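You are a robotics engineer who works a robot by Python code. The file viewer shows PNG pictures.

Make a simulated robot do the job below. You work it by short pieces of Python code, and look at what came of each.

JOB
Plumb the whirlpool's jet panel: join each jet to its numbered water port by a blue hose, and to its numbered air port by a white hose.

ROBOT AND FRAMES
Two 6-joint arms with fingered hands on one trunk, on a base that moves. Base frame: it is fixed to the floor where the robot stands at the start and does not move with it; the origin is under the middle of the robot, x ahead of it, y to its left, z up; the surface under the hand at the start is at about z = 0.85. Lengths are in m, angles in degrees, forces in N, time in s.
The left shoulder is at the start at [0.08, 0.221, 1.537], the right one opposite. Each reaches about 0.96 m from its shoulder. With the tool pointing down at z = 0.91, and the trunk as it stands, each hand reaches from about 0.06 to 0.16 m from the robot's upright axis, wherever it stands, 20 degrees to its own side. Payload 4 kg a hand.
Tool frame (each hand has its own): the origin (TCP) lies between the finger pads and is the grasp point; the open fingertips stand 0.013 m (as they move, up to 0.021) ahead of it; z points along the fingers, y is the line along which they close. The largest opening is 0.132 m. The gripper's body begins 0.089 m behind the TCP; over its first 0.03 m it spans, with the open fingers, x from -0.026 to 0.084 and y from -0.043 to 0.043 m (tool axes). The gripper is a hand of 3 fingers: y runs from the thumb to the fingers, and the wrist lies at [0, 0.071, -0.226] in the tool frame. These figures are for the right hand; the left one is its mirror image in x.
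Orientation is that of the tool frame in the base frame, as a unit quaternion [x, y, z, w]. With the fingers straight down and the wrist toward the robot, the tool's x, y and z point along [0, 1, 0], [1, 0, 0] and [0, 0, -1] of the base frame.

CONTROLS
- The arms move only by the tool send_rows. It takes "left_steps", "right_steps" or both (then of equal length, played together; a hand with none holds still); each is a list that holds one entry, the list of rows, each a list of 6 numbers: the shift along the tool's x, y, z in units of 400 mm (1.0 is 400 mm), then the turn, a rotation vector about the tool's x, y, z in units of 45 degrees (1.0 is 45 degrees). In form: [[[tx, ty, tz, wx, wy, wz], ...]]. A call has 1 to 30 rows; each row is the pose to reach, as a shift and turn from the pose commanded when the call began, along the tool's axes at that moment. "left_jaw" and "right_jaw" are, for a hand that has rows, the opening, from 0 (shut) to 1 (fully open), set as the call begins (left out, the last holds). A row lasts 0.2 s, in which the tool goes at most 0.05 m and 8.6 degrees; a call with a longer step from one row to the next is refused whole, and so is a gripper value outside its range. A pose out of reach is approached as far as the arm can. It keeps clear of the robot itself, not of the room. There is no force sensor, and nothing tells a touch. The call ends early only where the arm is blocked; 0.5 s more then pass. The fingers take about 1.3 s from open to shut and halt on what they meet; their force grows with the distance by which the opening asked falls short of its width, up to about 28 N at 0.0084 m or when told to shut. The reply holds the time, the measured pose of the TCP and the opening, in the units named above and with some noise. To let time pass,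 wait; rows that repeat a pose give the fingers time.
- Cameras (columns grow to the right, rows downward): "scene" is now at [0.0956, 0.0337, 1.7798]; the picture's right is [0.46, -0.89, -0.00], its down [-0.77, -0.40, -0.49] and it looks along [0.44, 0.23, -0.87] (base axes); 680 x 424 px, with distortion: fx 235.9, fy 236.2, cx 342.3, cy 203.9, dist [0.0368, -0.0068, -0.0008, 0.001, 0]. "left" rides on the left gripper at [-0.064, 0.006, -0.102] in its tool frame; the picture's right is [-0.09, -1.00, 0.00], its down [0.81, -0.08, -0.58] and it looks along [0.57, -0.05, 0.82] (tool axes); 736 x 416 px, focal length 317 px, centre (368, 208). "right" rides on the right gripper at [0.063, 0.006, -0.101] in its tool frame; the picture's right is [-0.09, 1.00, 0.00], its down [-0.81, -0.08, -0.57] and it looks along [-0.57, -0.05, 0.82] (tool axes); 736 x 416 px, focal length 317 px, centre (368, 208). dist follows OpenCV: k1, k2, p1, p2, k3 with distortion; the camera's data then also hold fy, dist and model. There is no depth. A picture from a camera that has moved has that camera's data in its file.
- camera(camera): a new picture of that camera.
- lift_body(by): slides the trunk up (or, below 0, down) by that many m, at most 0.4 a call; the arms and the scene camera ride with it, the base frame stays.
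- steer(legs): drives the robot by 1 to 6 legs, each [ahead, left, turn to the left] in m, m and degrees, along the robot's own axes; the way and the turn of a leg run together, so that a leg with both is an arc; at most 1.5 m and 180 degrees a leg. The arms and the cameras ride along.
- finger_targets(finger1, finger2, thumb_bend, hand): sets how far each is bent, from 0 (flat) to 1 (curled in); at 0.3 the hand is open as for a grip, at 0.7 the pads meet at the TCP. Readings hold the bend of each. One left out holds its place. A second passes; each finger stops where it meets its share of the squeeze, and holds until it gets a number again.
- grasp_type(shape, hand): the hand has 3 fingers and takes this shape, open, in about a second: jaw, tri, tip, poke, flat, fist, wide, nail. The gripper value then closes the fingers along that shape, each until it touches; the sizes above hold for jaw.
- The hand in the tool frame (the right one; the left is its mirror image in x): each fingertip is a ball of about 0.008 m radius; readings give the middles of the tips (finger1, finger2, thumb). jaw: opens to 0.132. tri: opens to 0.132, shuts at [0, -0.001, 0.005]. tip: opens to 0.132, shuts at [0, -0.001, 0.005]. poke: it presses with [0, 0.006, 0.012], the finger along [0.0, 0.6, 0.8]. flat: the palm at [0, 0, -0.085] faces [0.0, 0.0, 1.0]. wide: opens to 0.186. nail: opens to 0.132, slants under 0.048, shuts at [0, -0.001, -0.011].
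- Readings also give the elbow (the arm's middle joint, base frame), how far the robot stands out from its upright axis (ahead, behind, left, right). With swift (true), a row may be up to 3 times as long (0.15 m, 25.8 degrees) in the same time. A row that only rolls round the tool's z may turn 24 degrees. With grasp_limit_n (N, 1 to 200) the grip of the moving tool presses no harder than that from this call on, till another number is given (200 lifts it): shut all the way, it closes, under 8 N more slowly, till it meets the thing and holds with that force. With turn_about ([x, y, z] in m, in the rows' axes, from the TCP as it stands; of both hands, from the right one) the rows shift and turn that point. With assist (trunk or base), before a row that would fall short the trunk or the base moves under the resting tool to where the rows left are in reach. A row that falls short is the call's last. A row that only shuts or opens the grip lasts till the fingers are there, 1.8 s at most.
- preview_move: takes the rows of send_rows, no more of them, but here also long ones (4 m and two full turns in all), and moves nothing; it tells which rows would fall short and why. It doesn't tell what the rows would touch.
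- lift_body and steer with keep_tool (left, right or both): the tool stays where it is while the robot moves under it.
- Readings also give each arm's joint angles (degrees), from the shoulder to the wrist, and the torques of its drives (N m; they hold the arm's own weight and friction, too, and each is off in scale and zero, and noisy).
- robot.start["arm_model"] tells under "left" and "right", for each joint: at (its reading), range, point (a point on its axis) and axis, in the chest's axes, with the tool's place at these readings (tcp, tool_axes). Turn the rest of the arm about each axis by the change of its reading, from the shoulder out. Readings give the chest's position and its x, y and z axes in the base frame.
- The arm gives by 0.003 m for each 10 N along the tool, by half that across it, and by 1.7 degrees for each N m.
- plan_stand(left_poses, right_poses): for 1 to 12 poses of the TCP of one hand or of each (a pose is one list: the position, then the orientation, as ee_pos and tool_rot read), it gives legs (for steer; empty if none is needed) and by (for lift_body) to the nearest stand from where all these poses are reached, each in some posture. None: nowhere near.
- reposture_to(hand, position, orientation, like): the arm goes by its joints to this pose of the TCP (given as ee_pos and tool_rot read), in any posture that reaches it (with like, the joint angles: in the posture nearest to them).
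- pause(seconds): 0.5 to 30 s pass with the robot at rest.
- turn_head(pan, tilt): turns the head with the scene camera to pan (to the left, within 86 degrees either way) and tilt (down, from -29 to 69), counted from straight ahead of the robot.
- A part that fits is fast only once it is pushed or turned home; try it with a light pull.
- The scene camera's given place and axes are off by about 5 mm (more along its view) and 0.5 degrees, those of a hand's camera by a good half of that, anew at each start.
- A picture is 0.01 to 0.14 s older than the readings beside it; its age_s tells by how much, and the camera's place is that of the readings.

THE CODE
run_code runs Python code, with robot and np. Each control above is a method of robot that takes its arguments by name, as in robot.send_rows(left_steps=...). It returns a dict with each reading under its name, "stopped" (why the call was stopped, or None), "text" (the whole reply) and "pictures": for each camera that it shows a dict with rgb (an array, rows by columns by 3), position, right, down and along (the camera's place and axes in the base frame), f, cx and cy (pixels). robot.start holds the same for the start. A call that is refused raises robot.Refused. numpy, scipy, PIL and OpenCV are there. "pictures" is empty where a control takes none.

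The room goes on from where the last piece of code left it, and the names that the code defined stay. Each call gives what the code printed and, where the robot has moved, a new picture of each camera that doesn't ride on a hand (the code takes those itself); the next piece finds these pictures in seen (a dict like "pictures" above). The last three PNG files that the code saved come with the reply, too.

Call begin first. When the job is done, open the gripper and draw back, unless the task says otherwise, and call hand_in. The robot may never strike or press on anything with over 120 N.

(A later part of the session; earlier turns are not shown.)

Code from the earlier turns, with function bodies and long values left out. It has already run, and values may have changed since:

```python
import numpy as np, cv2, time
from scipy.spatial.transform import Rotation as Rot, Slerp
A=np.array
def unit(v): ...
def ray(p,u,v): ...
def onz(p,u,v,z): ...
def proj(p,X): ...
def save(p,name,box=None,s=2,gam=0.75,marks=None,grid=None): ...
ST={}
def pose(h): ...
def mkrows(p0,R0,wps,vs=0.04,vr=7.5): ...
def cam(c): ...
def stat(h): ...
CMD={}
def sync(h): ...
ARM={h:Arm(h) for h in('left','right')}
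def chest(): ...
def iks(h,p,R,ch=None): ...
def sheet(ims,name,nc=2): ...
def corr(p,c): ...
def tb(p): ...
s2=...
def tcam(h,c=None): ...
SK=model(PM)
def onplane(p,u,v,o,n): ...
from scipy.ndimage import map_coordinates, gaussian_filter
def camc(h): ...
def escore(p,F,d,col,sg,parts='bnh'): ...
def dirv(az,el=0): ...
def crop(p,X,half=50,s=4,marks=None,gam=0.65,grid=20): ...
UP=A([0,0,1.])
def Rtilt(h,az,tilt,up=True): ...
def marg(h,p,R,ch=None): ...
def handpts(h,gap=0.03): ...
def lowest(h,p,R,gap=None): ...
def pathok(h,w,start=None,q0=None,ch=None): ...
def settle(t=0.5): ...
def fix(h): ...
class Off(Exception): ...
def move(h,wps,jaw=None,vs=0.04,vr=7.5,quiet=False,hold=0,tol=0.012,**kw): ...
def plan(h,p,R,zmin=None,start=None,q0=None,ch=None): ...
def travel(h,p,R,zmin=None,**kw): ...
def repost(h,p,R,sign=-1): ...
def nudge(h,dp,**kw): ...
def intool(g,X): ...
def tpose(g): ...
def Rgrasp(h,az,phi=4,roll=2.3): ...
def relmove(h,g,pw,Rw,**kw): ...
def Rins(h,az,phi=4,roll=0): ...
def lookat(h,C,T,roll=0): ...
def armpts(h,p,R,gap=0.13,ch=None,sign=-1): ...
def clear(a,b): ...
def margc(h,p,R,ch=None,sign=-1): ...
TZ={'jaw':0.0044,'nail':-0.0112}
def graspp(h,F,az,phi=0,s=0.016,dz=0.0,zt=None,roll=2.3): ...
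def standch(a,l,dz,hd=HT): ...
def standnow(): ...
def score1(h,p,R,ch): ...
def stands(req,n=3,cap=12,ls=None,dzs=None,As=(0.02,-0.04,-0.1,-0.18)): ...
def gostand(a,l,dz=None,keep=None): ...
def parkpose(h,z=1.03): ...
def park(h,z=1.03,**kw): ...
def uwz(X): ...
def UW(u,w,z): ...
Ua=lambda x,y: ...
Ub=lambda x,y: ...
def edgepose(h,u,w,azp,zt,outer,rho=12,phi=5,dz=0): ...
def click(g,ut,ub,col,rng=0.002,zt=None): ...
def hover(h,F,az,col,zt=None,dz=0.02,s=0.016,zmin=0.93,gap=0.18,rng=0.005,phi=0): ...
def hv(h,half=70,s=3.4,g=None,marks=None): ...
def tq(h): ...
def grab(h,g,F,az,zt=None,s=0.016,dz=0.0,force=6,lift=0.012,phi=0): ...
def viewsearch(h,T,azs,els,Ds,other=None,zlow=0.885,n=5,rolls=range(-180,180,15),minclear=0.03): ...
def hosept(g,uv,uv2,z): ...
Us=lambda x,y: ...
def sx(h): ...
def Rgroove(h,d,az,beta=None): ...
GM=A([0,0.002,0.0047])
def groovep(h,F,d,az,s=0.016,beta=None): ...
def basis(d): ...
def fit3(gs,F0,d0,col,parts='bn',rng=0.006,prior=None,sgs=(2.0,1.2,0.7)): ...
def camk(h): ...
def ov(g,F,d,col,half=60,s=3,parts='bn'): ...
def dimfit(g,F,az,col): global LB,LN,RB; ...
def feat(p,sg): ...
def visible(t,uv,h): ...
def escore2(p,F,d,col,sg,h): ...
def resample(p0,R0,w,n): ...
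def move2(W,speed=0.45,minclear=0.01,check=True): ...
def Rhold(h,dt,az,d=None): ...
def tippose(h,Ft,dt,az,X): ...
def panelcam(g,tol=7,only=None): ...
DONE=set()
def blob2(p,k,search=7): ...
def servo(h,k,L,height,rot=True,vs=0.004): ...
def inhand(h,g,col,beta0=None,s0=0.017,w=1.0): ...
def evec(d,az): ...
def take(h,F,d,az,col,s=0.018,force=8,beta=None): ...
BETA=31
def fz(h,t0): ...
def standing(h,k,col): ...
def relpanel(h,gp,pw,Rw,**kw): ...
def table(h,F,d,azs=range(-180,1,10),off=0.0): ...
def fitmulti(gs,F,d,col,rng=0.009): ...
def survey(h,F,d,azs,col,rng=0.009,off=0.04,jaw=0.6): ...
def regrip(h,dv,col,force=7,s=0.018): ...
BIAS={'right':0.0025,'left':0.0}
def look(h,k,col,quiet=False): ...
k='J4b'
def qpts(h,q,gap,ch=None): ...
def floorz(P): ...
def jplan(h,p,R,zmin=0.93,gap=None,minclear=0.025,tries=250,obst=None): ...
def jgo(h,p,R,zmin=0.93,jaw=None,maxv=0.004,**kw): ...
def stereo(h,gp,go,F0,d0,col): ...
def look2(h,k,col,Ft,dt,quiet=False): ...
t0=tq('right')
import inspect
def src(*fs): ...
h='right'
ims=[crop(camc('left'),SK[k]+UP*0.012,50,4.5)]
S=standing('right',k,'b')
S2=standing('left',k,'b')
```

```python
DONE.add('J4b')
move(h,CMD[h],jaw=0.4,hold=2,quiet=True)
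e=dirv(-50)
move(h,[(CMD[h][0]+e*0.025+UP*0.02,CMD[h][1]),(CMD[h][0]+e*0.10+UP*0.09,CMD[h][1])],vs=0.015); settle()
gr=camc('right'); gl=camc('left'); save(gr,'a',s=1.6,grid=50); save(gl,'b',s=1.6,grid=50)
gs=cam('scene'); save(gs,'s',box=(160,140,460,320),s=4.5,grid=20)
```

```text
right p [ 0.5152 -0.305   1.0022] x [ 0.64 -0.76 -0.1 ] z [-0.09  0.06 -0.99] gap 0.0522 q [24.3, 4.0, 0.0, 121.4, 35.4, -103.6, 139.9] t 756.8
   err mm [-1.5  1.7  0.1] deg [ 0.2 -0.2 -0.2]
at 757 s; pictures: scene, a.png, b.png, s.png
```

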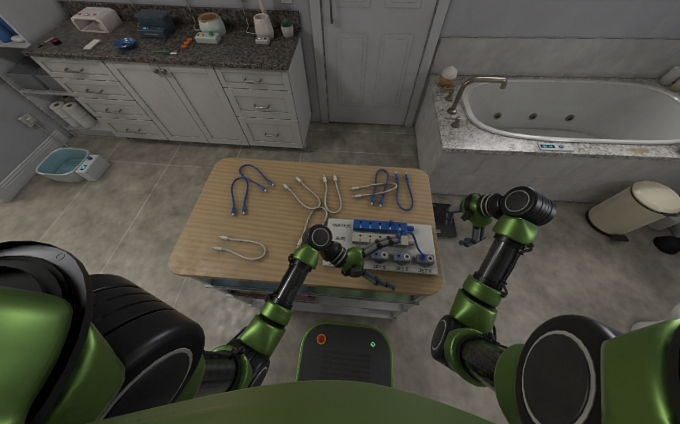

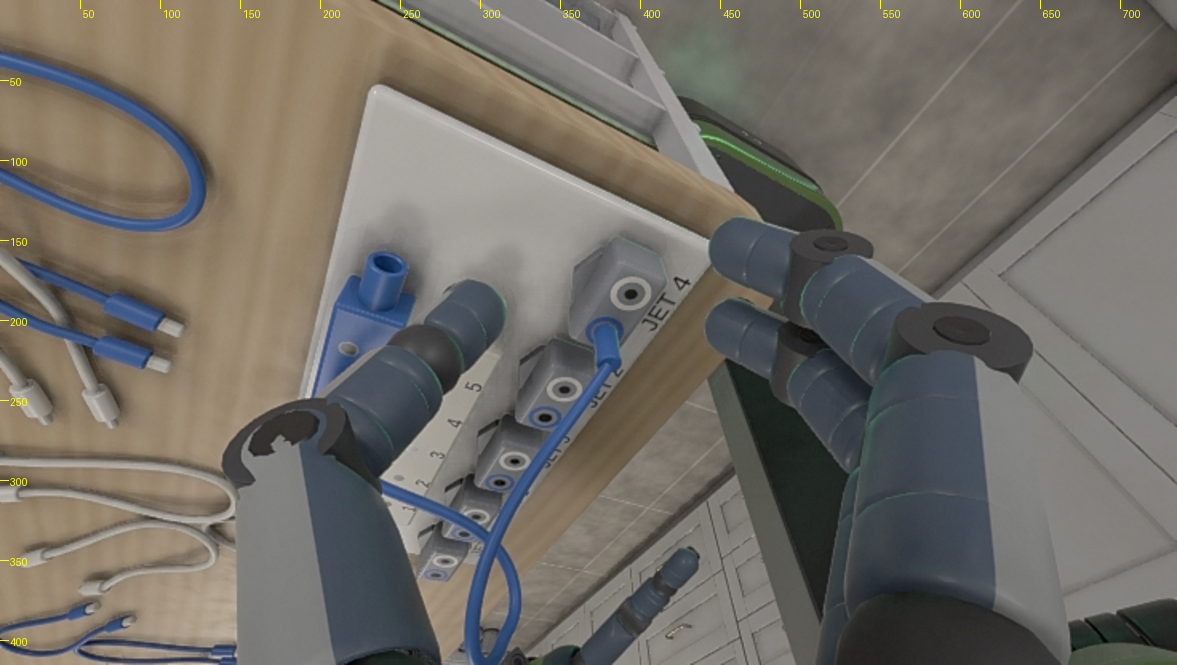

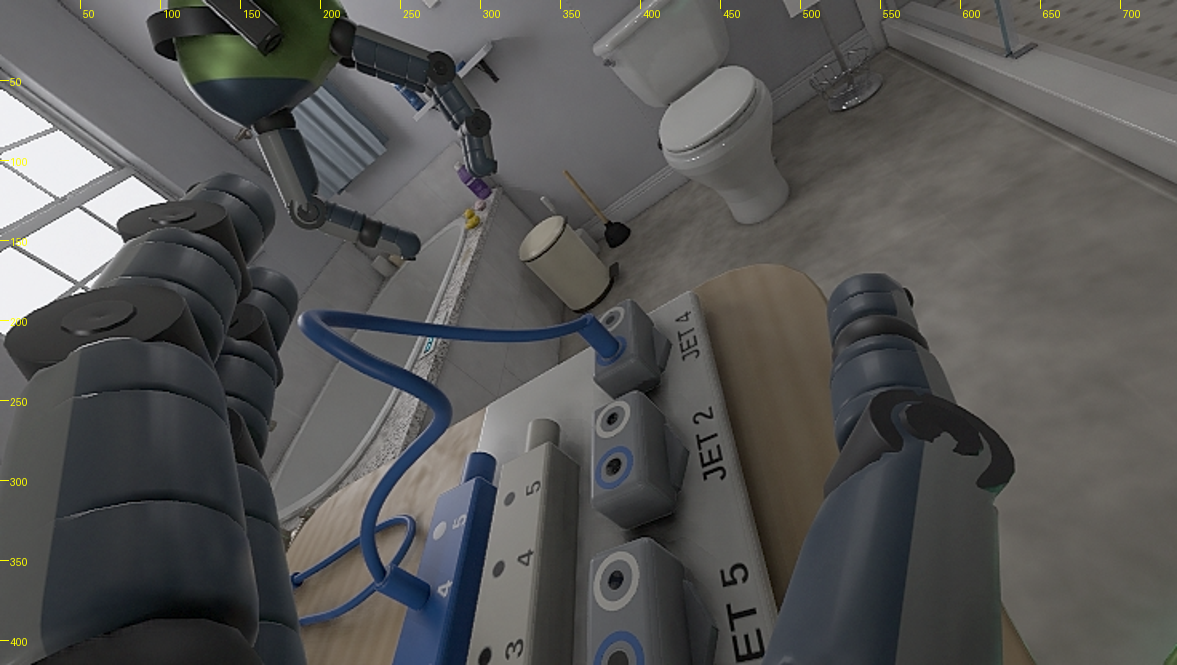

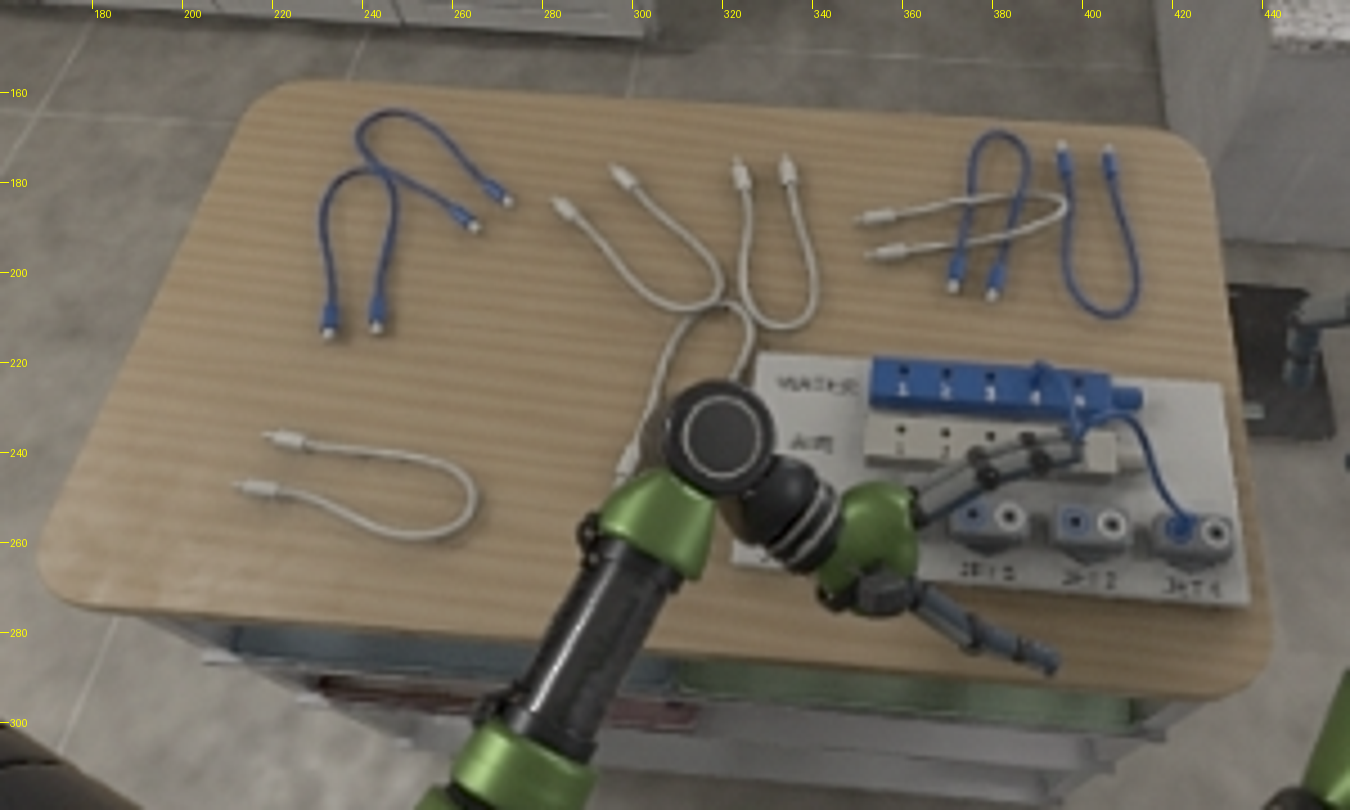

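```python
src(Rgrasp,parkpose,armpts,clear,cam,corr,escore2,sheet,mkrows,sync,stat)
print(TZ,GM,BETA,BIAS,ARM['left'].rng,ARM['right'].rng)
cand=viewsearch('left',[0.63,0.22,0.853],[0,20,-20,40,-40],[70,60,80],[0.27],zlow=0.95)
jgo('left',cand[0][7],cand[0][8]); settle(); g=camc('left'); save(g,'a',s=1.9,grid=50); stat('left')
```

```text
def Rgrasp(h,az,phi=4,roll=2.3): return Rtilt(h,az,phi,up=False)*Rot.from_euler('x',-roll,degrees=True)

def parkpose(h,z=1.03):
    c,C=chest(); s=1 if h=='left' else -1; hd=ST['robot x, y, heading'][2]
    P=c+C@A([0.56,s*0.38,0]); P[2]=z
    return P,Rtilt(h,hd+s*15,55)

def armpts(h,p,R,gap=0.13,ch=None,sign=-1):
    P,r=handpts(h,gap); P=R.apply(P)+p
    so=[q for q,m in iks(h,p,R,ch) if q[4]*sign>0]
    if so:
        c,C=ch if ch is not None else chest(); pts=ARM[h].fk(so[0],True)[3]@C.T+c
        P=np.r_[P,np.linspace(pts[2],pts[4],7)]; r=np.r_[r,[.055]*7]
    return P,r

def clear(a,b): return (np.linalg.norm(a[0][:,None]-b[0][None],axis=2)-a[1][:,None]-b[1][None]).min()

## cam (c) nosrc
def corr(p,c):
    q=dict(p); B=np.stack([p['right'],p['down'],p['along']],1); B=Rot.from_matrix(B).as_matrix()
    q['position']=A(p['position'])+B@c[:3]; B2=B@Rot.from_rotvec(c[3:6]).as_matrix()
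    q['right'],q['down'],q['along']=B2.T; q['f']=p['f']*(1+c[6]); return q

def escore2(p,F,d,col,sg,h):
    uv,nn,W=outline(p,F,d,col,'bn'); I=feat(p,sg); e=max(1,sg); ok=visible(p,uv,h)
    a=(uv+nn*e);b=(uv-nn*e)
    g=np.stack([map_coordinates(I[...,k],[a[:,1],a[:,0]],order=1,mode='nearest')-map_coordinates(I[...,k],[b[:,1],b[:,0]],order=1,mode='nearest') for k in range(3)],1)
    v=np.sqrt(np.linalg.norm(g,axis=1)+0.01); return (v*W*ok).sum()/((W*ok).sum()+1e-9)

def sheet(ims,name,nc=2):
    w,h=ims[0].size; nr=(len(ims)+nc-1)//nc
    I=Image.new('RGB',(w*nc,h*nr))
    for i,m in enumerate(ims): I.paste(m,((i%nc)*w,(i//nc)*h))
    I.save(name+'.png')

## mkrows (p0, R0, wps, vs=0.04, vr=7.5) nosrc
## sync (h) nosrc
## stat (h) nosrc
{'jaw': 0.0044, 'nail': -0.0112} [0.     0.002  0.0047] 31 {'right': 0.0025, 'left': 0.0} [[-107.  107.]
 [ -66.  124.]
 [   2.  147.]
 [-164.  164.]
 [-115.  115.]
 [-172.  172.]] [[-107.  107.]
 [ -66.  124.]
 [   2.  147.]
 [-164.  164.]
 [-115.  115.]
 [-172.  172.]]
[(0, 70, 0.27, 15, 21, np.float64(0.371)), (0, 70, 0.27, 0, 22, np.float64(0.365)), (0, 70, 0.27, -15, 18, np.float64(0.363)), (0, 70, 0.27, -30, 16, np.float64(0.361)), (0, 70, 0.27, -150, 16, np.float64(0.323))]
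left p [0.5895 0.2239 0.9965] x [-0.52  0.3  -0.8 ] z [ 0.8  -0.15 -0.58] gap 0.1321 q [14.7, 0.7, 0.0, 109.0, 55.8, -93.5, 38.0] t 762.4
at 762 s; pictures: scene, a.png
```

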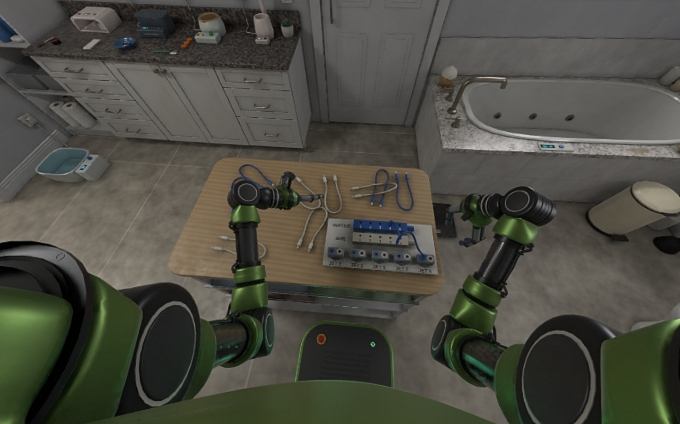

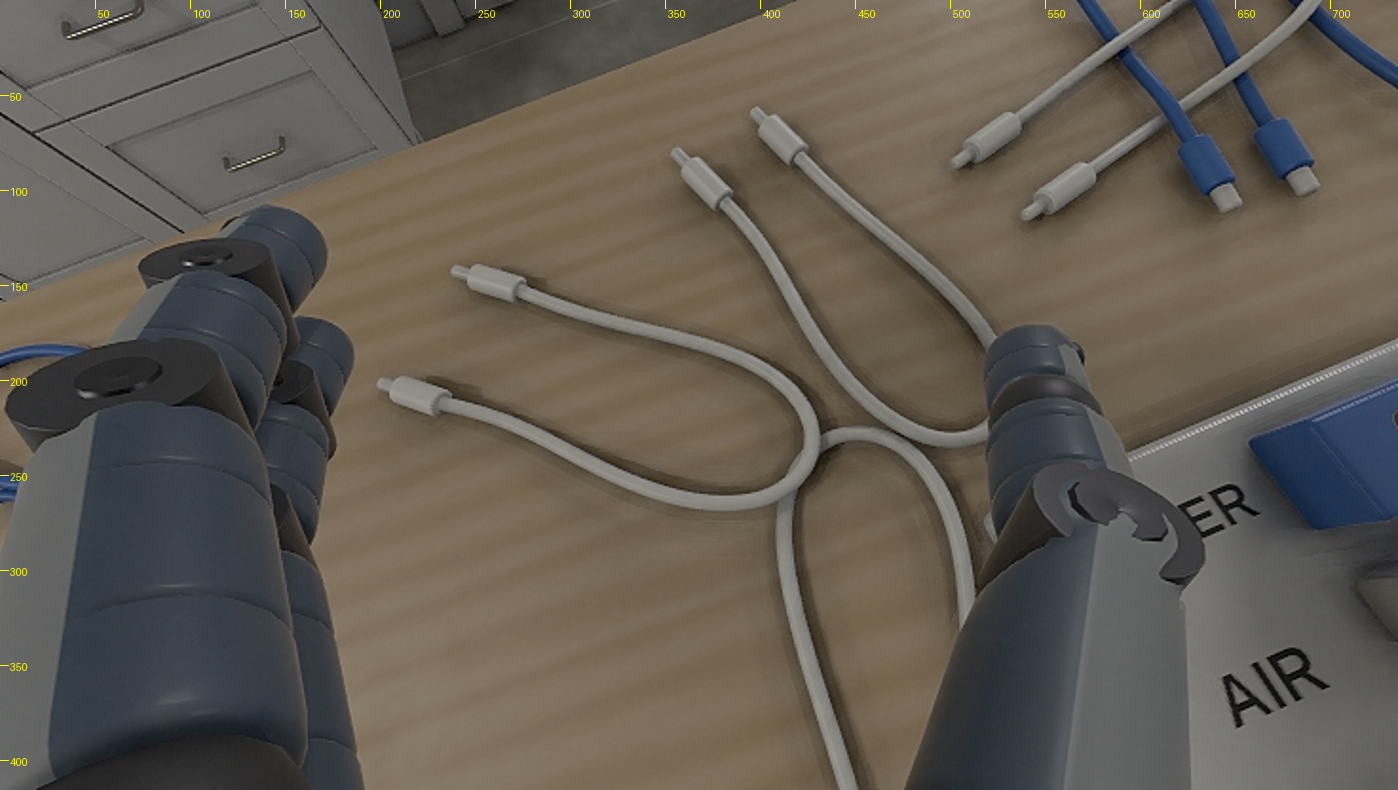

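```python
from scipy.interpolate import splprep, splev
def trace(g,px,s=1.0,z=0.854,off=(0,0)):
    P=A([onz(g,off[0]+u/s-.5,off[1]+v/s-.5,z) for u,v in px]); tck,_=splprep(P[:,:2].T,s=0,k=min(3,len(P)-1))
    Q=A(splev(np.linspace(0,1,400),tck)).T; Q=np.c_[Q,np.full(400,z)]; S=np.r_[0,np.cumsum(np.linalg.norm(np.diff(Q,axis=0),axis=1))]
    return Q,S
def at(tr,s):
    Q,S=tr; i=int(np.clip(np.searchsorted(S,s),8,391)); d=Q[i+8]-Q[i-8]; return Q[i],np.degrees(np.arctan2(d[1],d[0]))
def ridge(g,X,az,rng=0.006,half=0.010):
    """refine a point on a hose lying at the height of X"""
    I=feat(g,0.9); best=None; ss=np.linspace(-half,half,9)
    for da in np.arange(-16,16.1,2):
        d=dirv(az+da); n=dirv(az+da+90); v=unit(A(X)-g['position']); m=unit(np.cross(d,v)); m=m*np.sign(m@n)
        for o in np.arange(-rng,rng+1e-9,0.00025):
            C=A(X)+n*o+ss[:,None]*d; val=[]
            for r in(-.0037,-.0022,.0022,.0037):
                uv=proj(g,C+m*r); val.append(np.stack([map_coordinates(I[...,k],[uv[:,1],uv[:,0]],order=1,mode='nearest') for k in range(3)],1))
            a,b=val[1]-val[0],val[2]-val[3]; sc=np.sqrt(np.clip((a*b).sum(1),0,None)+1e-4).mean()
            if best is None or sc>best[0]: best=(sc,A(X)+n*o,az+da,o)
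    print('ridge off %.1f mm az %.0f sc %.2f'%(best[3]*1000,best[2],best[0])); return best[1],best[2]
tr=trace(g,[(525,292),(600,320),(680,342),(750,362),(795,395),(812,440),(795,480),(750,500),(700,503),(630,488),(560,452),(500,422),(448,403)],1.9)
print('length',tr[1][-1]); 
for s_ in(0.09,0.105,0.12,0.135,0.15,0.165): print(s_,*at(tr,s_))
X,az=at(tr,0.115); X,az=ridge(g,X,az)
p,R=graspp('left',X,az,s=0,dz=0.02); print(X,az,score1('left',p,R,chest()),[(q.round(0),round(m)) for q,m in iks('left',p,R)])
```

```text
length 0.35592282321676944
0.09 [0.6566 0.2139 0.854 ] -120.46536593014982
0.105 [0.6486 0.201  0.854 ] -124.69243531960448
0.12 [0.6391 0.1893 0.854 ] -135.03106908744334
0.135 [0.6279 0.1805 0.854 ] -149.71810902740953
0.15 [0.6136 0.1752 0.854 ] -170.8766281412462
0.165 [0.5984 0.1763 0.854 ] 160.259875273591
ridge off -0.2 mm az -133 sc 0.36
[0.6425 0.1934 0.854 ] -132.73917994565147 44.14914839171209 [(array([  -1.,   23.,   72., -151.,   71.,  -53.]), 13), (array([ -1.,  23.,  72.,  29., -71., 127.]), 44)]
at 762 s; pictures: none, as the robot has not moved
```

```python
def hosehover(h,X,az,dz=0.02,gap=0.13,phi=0,zmin=0.93,rng=0.006):
    p,R=graspp(h,X,az,s=0,dz=dz,phi=phi)
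    move(h,CMD[h],jaw=gap,hold=3,quiet=True,grasp_limit_n=200)
    jgo(h,p+UP*0.06,R,zmin=zmin); move(h,(p,R),vs=0.015,quiet=True); settle()
    g=camc(h); X,az=ridge(g,X,az,rng=rng)
    mk=proj(g,A([X+dirv(az)*t for t in np.linspace(-.015,.015,7)]))
    return g,X,az,crop(g,X,110,3,mk)
X,az=at(tr,0.108)
g,X,az,im=hosehover('left',X,az); sheet([im],'a',1); print(X,az); stat('left')
```

```text
ridge off -2.5 mm az -130 sc 0.41
[0.6452 0.2005 0.854 ] -130.08829617142788
left p [0.6455 0.1996 0.8687] x [-0.6 -0.8 -0. ] z [-0.03  0.03 -1.  ] gap 0.0167 q [-1.2, 21.9, 0.0, 74.0, 26.3, -68.2, 133.7] t 771.5
at 771 s; pictures: scene, a.png
```

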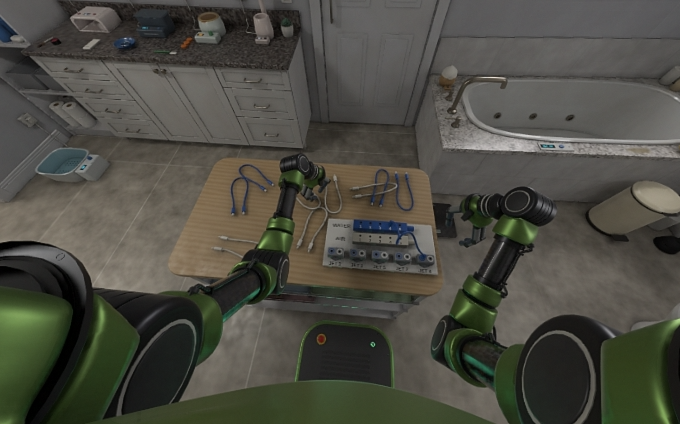

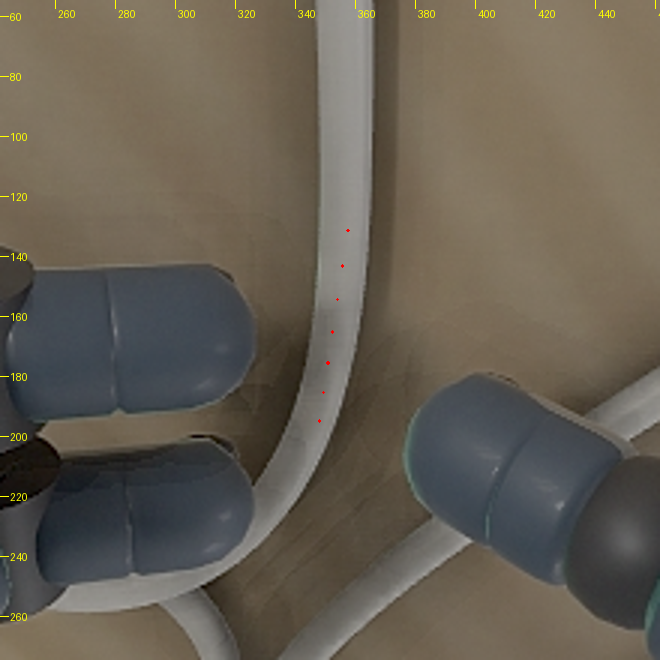

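```python
ims=grab('left',g,X,az,s=0,force=8); sheet(ims,'a',2)
```

```text
touch dtq [-1.9 -1.3] lag [1.4 0.7 3.2]
tips [[-0.0114, 0.0066, -0.0112], [0.0121, 0.0066, -0.0097], [0.0001, -0.0081, -0.012]] 0.0
at 778 s; pictures: scene, a.png
```

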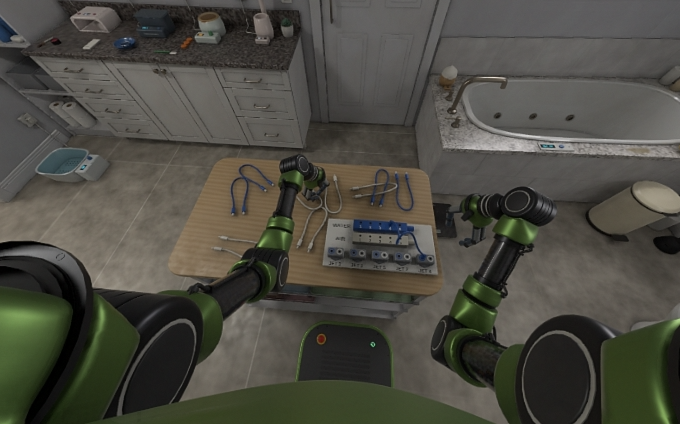

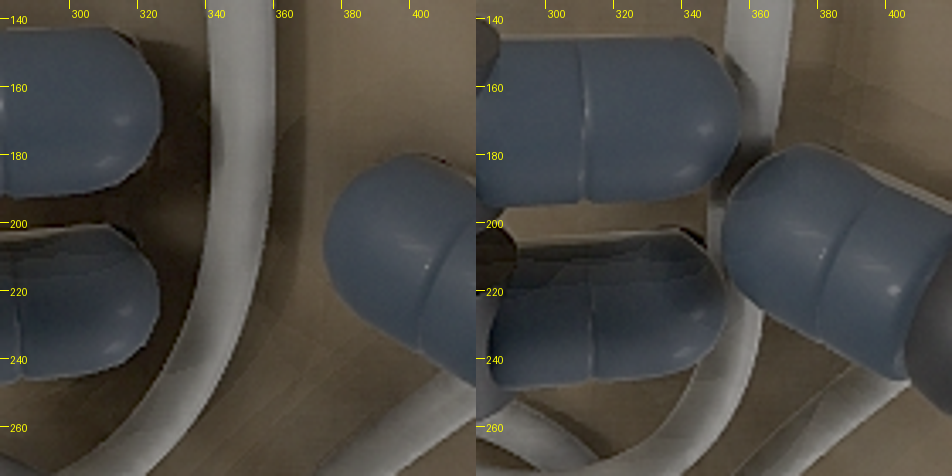

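```python
nudge('left',[0,0,0.03],vs=0.006,quiet=True); settle(); g2=camc('left'); sheet([hv('left',g=g2),crop(g2,(350,205),190,476/380)],'a',2); print(ST['left_fingertips'])
```

```text
[[-0.0116, 0.0065, -0.0101], [0.0121, 0.0066, -0.0097], [0.0001, -0.0081, -0.012]]
at 780 s; pictures: scene, a.png
```

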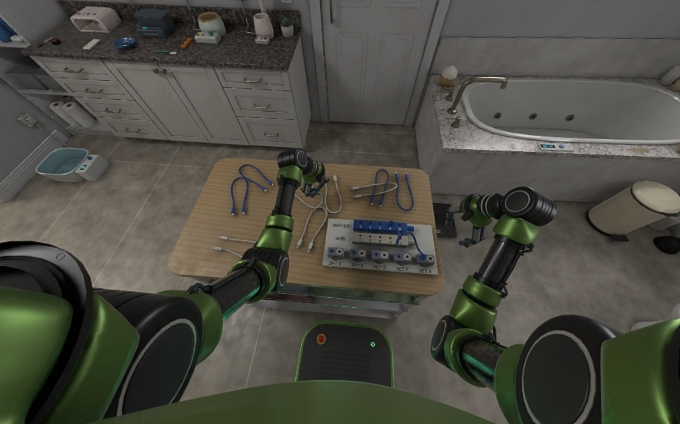

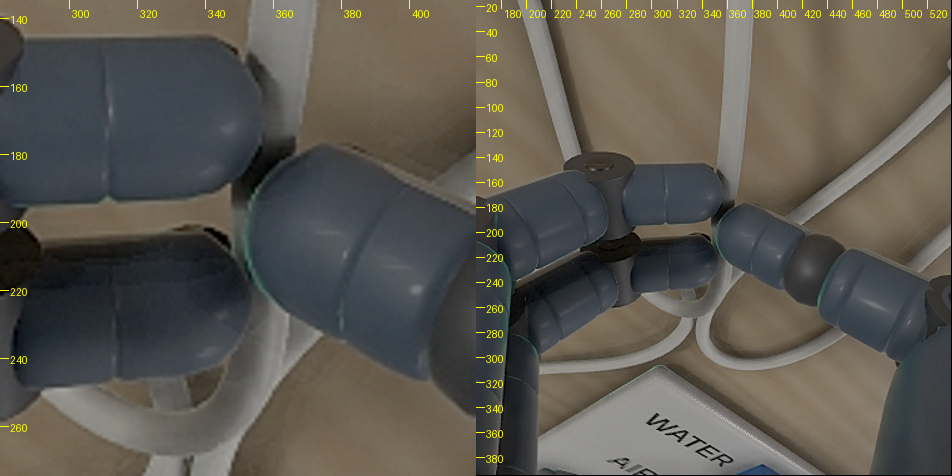

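```python
PN=A([0,-0.0004,-0.0075])   # pinch point on the hose in the holder's tool frame
def Rhld(azp,el,psi):
    z=dirv(azp,el); y=unit(-UP+z*z[2]); x=np.cross(y,z)
    return Rot.from_matrix(np.stack([x,y,z],1))*Rot.from_euler('z',-psi,degrees=True)
def hpose(P,azp,el,psi):
    R=Rhld(azp,el,psi); return A(P)-R.apply(PN),R
def pinch(h='left'): return CMD[h][0]+CMD[h][1].apply(PN)
P=A([0.47,0.03,1.13])
for el in(-10,-25):
  for azp in(-50,-70,-90,-110):
    print(el,azp,[(psi,round(score1('left',*hpose(P,azp,el,psi),chest())),[round(q[5]) for q,m in iks('left',*hpose(P,azp,el,psi)) if q[4]<0]) for psi in(-30,0,30,60,90)])
def aztab(h,k,beta=25,azs=range(-180,1,10),ch=None):
    print('%-5s'%k,''.join('%5d'%score1(h,*groovep(h,SK[k],-UP,a,s=.018,beta=beta),ch or chest()) for a in azs))
print('     ',''.join('%5d'%a for a in range(-180,1,10)))
for k_ in('J1w','A1','J5w','A5','J3w','A3','J2w','A2','J4w','A4'): aztab('right',k_)
print({k_:SK[k_].round(3).tolist() for k_ in SK})
```

```text
-10 -50 [(-30, 10, [66]), (0, 5, [82]), (30, 0, [103]), (60, -2, [174]), (90, -1, [-98])]
-10 -70 [(-30, 20, [76]), (0, 16, [97]), (30, 11, [124]), (60, 7, [165]), (90, 8, [-144])]
-10 -90 [(-30, 4, [83]), (0, 22, [106]), (30, 23, [133]), (60, 6, [166]), (90, 17, [-155])]
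-10 -110 [(-30, -11, [90]), (0, 6, [113]), (30, 22, [138]), (60, 5, [167]), (90, 10, [-162])]
-25 -50 [(-30, 12, [85]), (0, 6, [106]), (30, 2, [143]), (60, 2, [-145]), (90, 4, [-102])]
-25 -70 [(-30, 20, [89]), (0, 18, [111]), (30, 13, [140]), (60, -7, [-179]), (90, 10, [-135])]
-25 -90 [(-30, 3, [92]), (0, 21, [114]), (30, 25, [141]), (60, -1, [173]), (90, 20, [-151])]
-25 -110 [(-30, -12, [95]), (0, 5, [117]), (30, 19, [141]), (60, 3, [169]), (90, 11, [-161])]
       -180 -170 -160 -150 -140 -130 -120 -110 -100  -90  -80  -70  -60  -50  -40  -30  -20  -10    0
J1w      -8   -1    1    3    5    8    6    6    6    7    9    3   -7    1   10   17   22   16   10
A1       -3    3    8    9   12   15   16   15   16   17   14    2   -6    2   11   19   23   18   12
J5w      -1    6    7    5    2    1    0    0    2    4    0   -4    4   12   18   20   14    8    3
A5        9   14   12   10    9    8    9   10   12    1   -6    3   11   19   21   16   10    5    0
J3w     -12   -6   -6   -5   -3   -1    1    4    8   12   14   16    4   -6    0    9   17   24   18
A3        2    9   17   15   13   11   11   11   12   14    2   -6    2   11   18   22   17   11    6
J2w       7    4    1    0   -1   -2   -1    0    1   -5    0    8   14   17   17   11    6    0   -4
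A2        0    6   12   14   15   14   13   13   14   15    8   -3   -1    7   15   22   20   14    9
J4w       3    0   -1   -2   -2   -1    0    2   -6    3   11   15   18   15    9    4   -1   -6  -11
A4        5   13   14   12   10   10    9   10   12    7   -4   -1    7   15   22   19   13    8    2
{'W1': [0.542, -0.003, 0.897], 'A1': [0.489, -0.01, 0.897], 'W2': [0.547, -0.039, 0.897], 'A2': [0.493, -0.046, 0.897], 'W3': [0.552, -0.075, 0.897], 'A3': [0.498, -0.082, 0.897], 'W4': [0.556, -0.111, 0.897], 'A4': [0.502, -0.118, 0.897], 'W5': [0.561, -0.147, 0.897], 'A5': [0.507, -0.154, 0.897], 'J3b': [0.411, 0.078, 0.898], 'J3w': [0.414, 0.05, 0.898], 'J1b': [0.421, 0.001, 0.898], 'J1w': [0.424, -0.027, 0.898], 'J5b': [0.431, -0.077, 0.898], 'J5w': [0.434, -0.104, 0.898], 'J2b': [0.441, -0.154, 0.898], 'J2w': [0.444, -0.182, 0.898], 'J4b': [0.451, -0.231, 0.898], 'J4w': [0.454, -0.259, 0.898]}
at 780 s; pictures: none, as the robot has not moved
```

```python
def reqs(k1,k2,az1,az2,P,azp=-90,el=-12,psis=(0,45)):
    r=[]
    for k_,a in((k1,az1),(k2,az2)):
        for b in(25,5):
            for dz in(0,0.11): r.append(('right',*groovep('right',SK[k_]+UP*dz,-UP,a,s=.018,beta=b)))
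    for ps in psis:
        for dz in(0,0.08): r.append(('left',*hpose(A(P)+UP*dz,azp,el,ps)))
    return r
for a in(-30,-40,-50):
    print(a,stands(reqs('J1w','A1',a,a,[0.47,0.02,1.09]),n=3,cap=16,As=(0.02,-0.03,-0.08,-0.13)))
print(standnow())
```

```text
-30 [(np.float64(15.264776423497029), 16, -0.03, np.float64(-0.0), np.float64(-0.054)), (np.float64(15.019776423497028), 16, -0.03, np.float64(-0.0), np.float64(-0.005)), (np.float64(15.014776423497029), 18, -0.08, np.float64(-0.0), np.float64(-0.054))]
-40 [(np.float64(14.769776423497028), 17, -0.03, np.float64(0.05), np.float64(-0.005)), (np.float64(14.764776423497029), 16, -0.08, np.float64(0.05), np.float64(-0.054)), (np.float64(14.63765018848283), 16, -0.03, np.float64(-0.0), np.float64(-0.005))]
-50 [(np.float64(14.524776423497029), 16, -0.03, np.float64(0.05), np.float64(0.044)), (np.float64(14.269776423497028), 16, -0.03, np.float64(0.15), np.float64(-0.005)), (np.float64(14.264776423497029), 16, -0.08, np.float64(0.15), np.float64(-0.054))]
(np.float64(0.019893032346105483), np.float64(-0.048951682954488915), -0.10220000000000007, 7.2)
at 780 s; pictures: none, as the robot has not moved
```

```python
P=A([0.64,0.25,1.08]); p,R=hpose(P,-85,-15,40); print(score1('left',p,R,chest()))
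sc,w,mm,mj,q,kk=plan('left',p,R); print(sc,mm,mj,q.round(0),kk,len(w))
if mm>1 and mj<20:
    move('left',w,vs=0.012,vr=3.5); settle(1.0)
    g=camc('left'); save(g,'a',s=1.5,grid=50)
    gs=cam('scene'); save(gs,'s',box=(200,130,420,280),s=5,grid=20)
```

```text
24.279881075401022
5.78 24.279881075400993 4.448624668894876 [ 23.  33.  53. 106. -91. 127.] 0 11
left p [0.6408 0.2439 1.079 ] x [-0.75 -0.23  0.62] z [ 0.09 -0.96 -0.26] gap 0.0 q [23.1, 32.6, 0.0, 54.9, 106.2, -90.5, 127.4] t 785.4
   err mm [0.4 1.1 1.2] deg [ 0.2 -0.1  0.1]
at 787 s; pictures: scene, a.png, s.png
```

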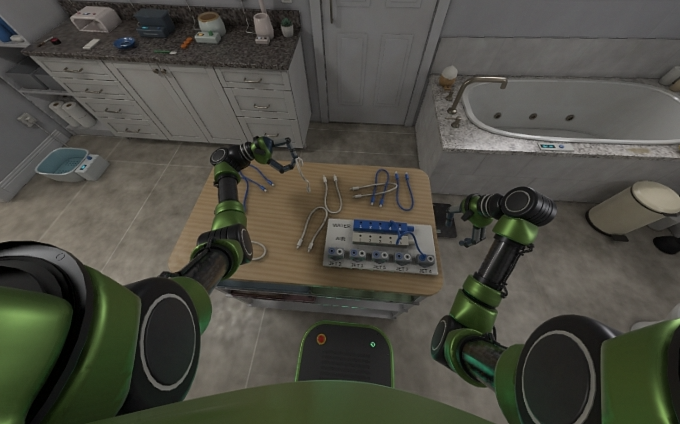

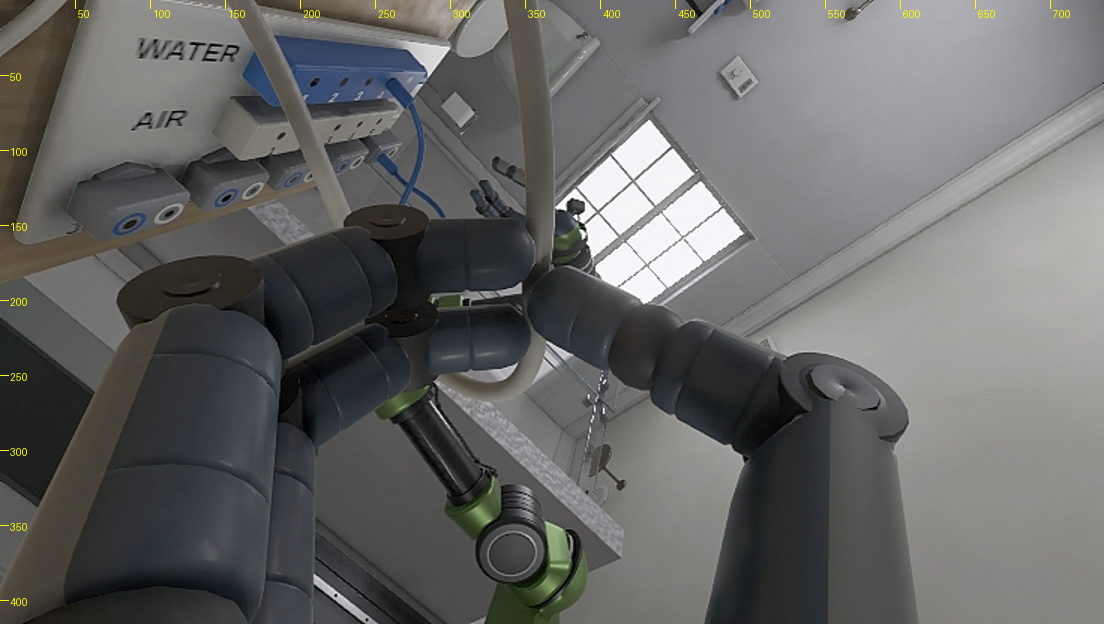

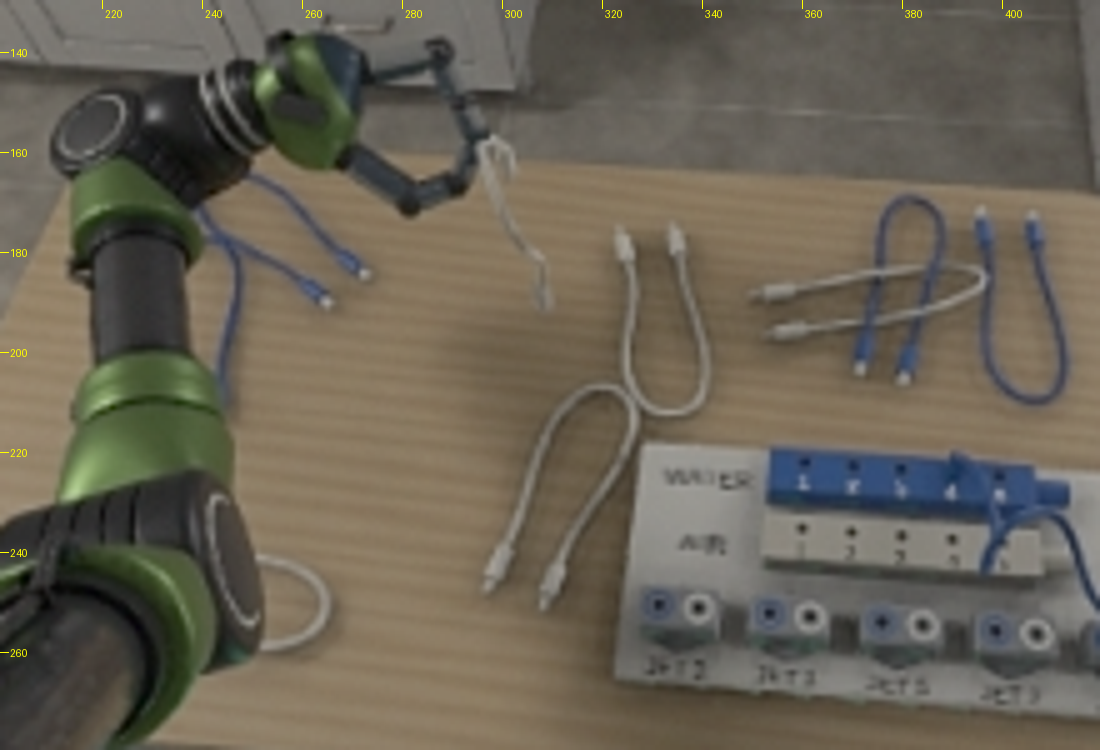

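```python
gostand(-0.03,0.03,-0.005)
move2({'left':hpose([0.50,0.14,1.14],-88,-15,40)},speed=0.5)
T=A([0.52,0.14,1.05])
p,R=groovep('right',T,-UP,-55,s=0,beta=40); p=p+dirv(-55)*0.17+UP*0.06; print(score1('right',p,R,chest()),[(q.round(0),round(m)) for q,m in iks('right',p,R)])
OBST=(A([[0.48,-0.13,0.97]]),A([0.07]))
jgo('right',p,R,jaw=0.9); settle(1.0); g1=camk('right'); save(g1,'a',s=1.8,grid=50)
```

```text
stand [-0.031  0.026 -0.005  7.   ]
5.615918747344153 [(array([   4.,   33.,   72., -130.,   83.,  -14.]), 32), (array([  4.,  33.,  72.,  50., -83., 166.]), 6)]
at 801 s; pictures: scene, a.png
```

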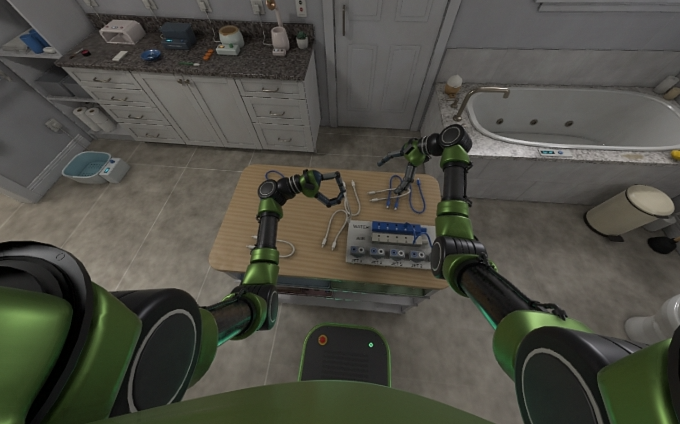

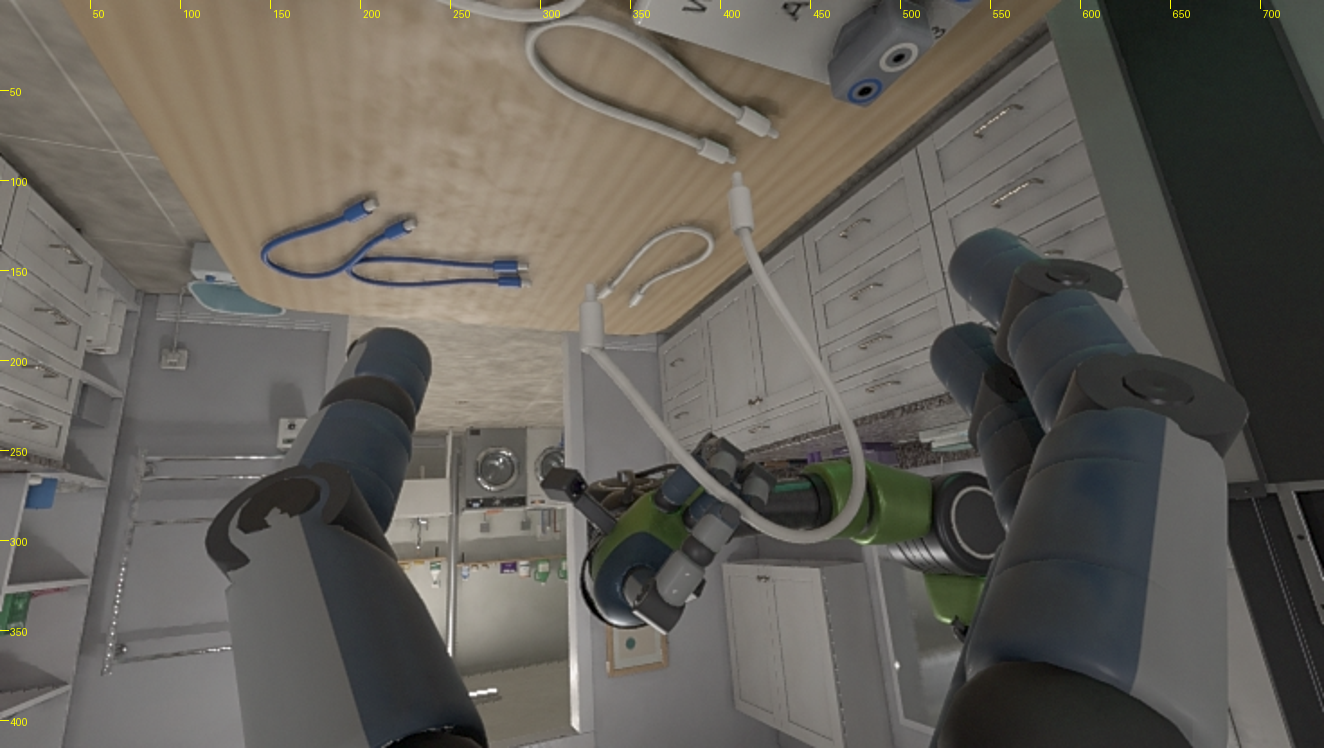

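```python
def epi(g1,uv,g2,col,d=-UP,D=(0.12,0.42)):
    r=ray(g1,*uv); o=A(g1['position']); ts=np.arange(*D,0.001)
    sc=[max(escore(g2,o+r*t+UP*dz,d,col,1.5,'bn') for dz in(-.002,0,.002))+0.5*escore(g1,o+r*t,d,col,1.5,'bn') for t in ts]
    i=int(np.argmax(sc)); return o+r*ts[i],sc[i]
def px(u,v,s): return (u/s-.5,v/s-.5)
p,R=groovep('right',T,-UP,-15,s=0,beta=38); p=p+dirv(-15)*0.15+UP*0.03; print(score1('right',p,R,chest()))
jgo('right',p,R); settle(1.0); g2=camk('right')
F1,s1=epi(g1,px(739,186,1.8),g2,'w'); F2,s2=epi(g1,px(591,304,1.8),g2,'w'); print(F1,s1,F2,s2,pinch())
F1,d1,sc=fit3([g1,g2],F1,-UP,'w',rng=0); print(F1,d1,sc)
F2,d2,sc=fit3([g1,g2],F2,-UP,'w',rng=0); print(F2,d2,sc)
sheet([ov(g1,F1,d1,'w',50,4),ov(g2,F1,d1,'w',50,4),ov(g1,F2,d2,'w',50,4),ov(g2,F2,d2,'w',50,4)],'a',4); save(g2,'b',s=1.5,grid=50)
table('right',F1,d1,range(-90,21,10))
```

```text
-99
Traceback (most recent call last):
  File "code136", line 8, in <module>
    jgo('right',p,R); settle(1.0); g2=camk('right')
    ~~~^^^^^^^^^^^^^
Exception: no ik []
at 801 s; pictures: none, as the robot has not moved
```

```python
def onplane(g,uv,P0,n):
    r=ray(g,*uv); o=A(g['position']); return o+r*((A(P0)-o)@n)/(r@n)
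F1=onplane(g1,px(739,186,1.8),pinch(),dirv(-88)); F2=onplane(g1,px(591,304,1.8),pinch(),dirv(-88)); print(F1,F2,pinch())
for F in(F1,F2):
    Fi,di,sc=fit3([g1],F,-UP,'w',rng=0.003); print(Fi,di,sc)
rel1,rel2=F1-pinch(),F2-pinch()
Ft_=A([0.44,0.03,0.96]); Pn=Ft_-rel1; print(Pn,score1('left',*hpose(Pn,-88,-15,40),chest()))
old=CMD['left']; CMD['left']=hpose(Pn,-88,-15,40); table('right',Ft_,-UP,range(-150,21,10)); CMD['left']=old
```

```text
[0.4724 0.139  0.9437] [0.5772 0.1427 1.0399] [0.5  0.14 1.14]
[0.4631 0.1498 0.9374] [ 0.0517 -0.0483 -0.9975] 0.4820145148606527
[0.5678 0.1621 1.0318] [ 0.0342 -0.0682 -0.9971] 0.4327386053545134
[0.4676 0.031  1.1563] 27.449990555299138
az     -150 -140 -130 -120 -110 -100  -90  -80  -70  -60  -50  -40  -30  -20  -10    0   10   20
marg     14   12   11   11   11   12   14    3   -7    2   11   19   26   22   17   11    6    2
clear    38   40   39   36   34   32   30   28   25   20   16   12    9    7    6    6    4   -5
marg      9    6    5    5    7    9    9   -3   -1    7   15   22   27   22   17   13    9    6
clear    77   78   76   73   71   69   66   65   62   57   53   49   46   45   44   28   10   -4
at 801 s; pictures: none, as the robot has not moved
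```

```python
def find(gs,F0,d,col,rng=0.035,st=0.002):
    gr=np.arange(-rng,rng+1e-9,st); G=np.stack(np.meshgrid(gr,gr,gr,indexing='ij'),-1).reshape(-1,3)+F0; tot=0
    for g in gs:
        o=A(g['position']); r=unit(F0-o); a,b=basis(r); D=np.linalg.norm(F0-o); g2=np.arange(-rng*1.4,rng*1.4+1e-9,st)
        M=A([[escore(g,F0+a*i+b*j,d,col,2.0,'bn') for j in g2] for i in g2])
        V=G-o; V=V*(D/(V@r))[:,None]
        tot=tot+map_coordinates(M,[(V@a-g2[0])/st,(V@b-g2[0])/st],order=1,mode='nearest')
    return G[np.argmax(tot)],tot.max()/len(gs)
def views(h,F,azs,off=0.07,beta=35,jaw=0.7,dz=0.0):
    gs=[]; move(h,CMD[h],jaw=jaw,hold=2,quiet=True,grasp_limit_n=200)
    for a in azs:
        p,R=groovep(h,F,-UP,a,beta=beta); P=p+dirv(a)*off+UP*(dz+off*0.45)
        sc,w,mm,mj,q,_=plan(h,P,R); move2({h:w},speed=0.9); settle(0.7); gs.append(camk(h))
    return gs
def locate(gs,F,col,d=-UP,rng=0.035):
    F,sc=find(gs,A(F),d,col,rng); F,d,fits=fitmulti(gs,F,d,col,rng=0.003); print('locate',F,d,round(sc,2))
    return F,d,[ov(g,f[0],f[1],col,55,4.3) for g,f in zip(gs,fits)]
move2({'right':(CMD['right'][0]+A([0,-0.06,0.0]),CMD['right'][1])},speed=0.6)
move2({'left':hpose([0.468,0.055,1.16],-88,0,40)},speed=0.4); settle(1.0)
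Fg=pinch()+rel1+A([-0.005,-0.02,0])
gs=views('right',Fg,[-48,0],off=0.07)
F,d,ims=locate(gs,Fg,'w'); sheet(ims,'a',2); save(gs[1],'b',s=1.5,grid=50); print(F-pinch()); table('right',F,d,range(-70,21,10))
```

```text
views [[1.0, -2.2, 1.5], [-0.9, 0.5, -1.2]] [np.float64(0.41), np.float64(0.64)]
locate [0.4508 0.0402 0.9908] [-0.0041  0.0168 -0.9999] 0.42
[-0.0172 -0.0148 -0.1692]
az      -70  -60  -50  -40  -30  -20  -10    0   10   20
marg     -5    0    7   15   22   20   14    9    4    0
clear    33   30   28   25   21   17   14   12    8    4
marg     -5    3   11   19   25   20   15   11    7    3
clear    67   64   61   59   57   55   52   47   37   21
at 813 s; pictures: scene, a.png, b.png
```

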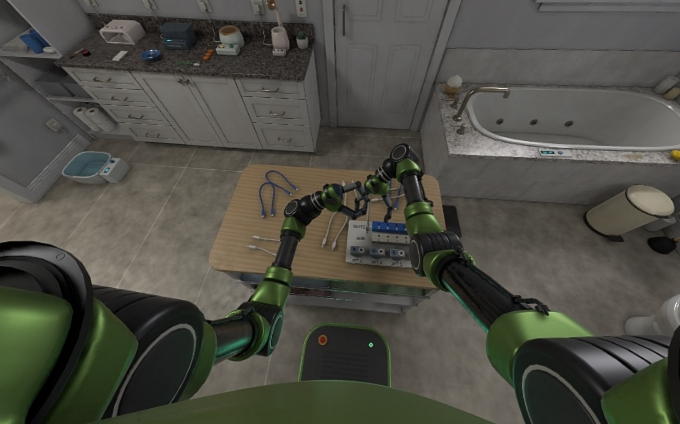

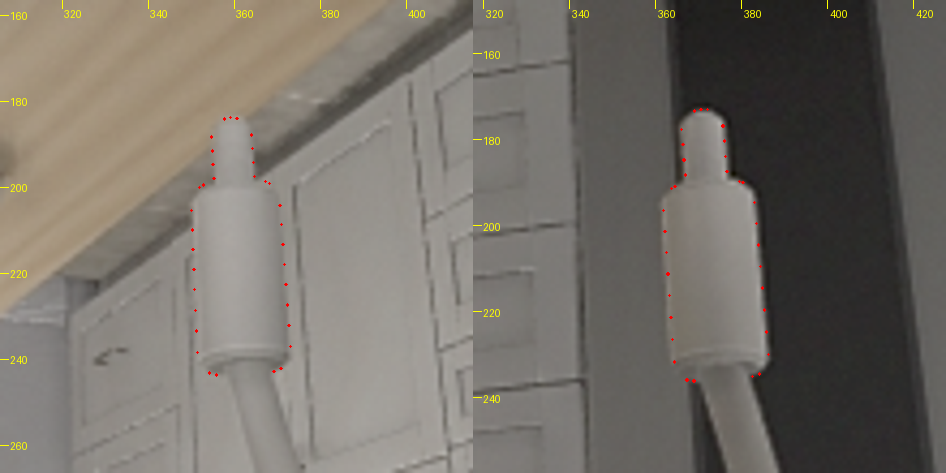

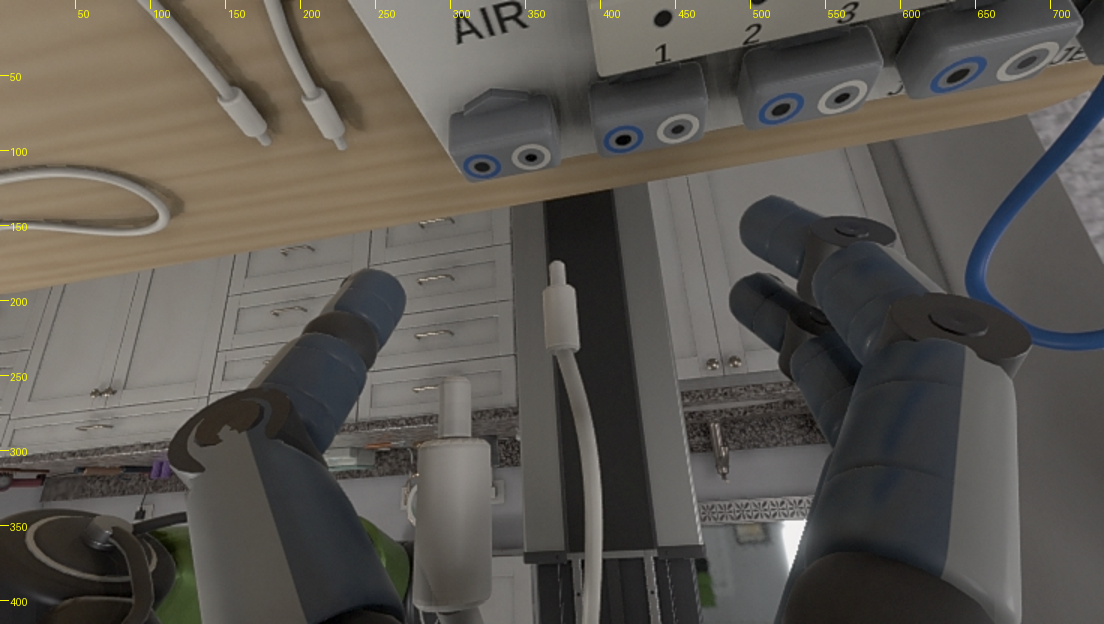

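```python
gs2=views('right',F,[-45],off=0.15,beta=40,dz=0.03); save(gs2[0],'a',s=1.8,grid=50); save(gs[0],'b',s=1.5,grid=50)
Fi,di,sc=fit3(gs2,F,d,'w',rng=0.01); print(Fi,di,sc); save(camc('left'),'s',s=1.2)
```

```text
[0.445  0.0456 0.9866] [ 0.0365 -0.0479 -0.9982] 0.45943458449272884
at 816 s; pictures: scene, a.png, b.png, s.png
```

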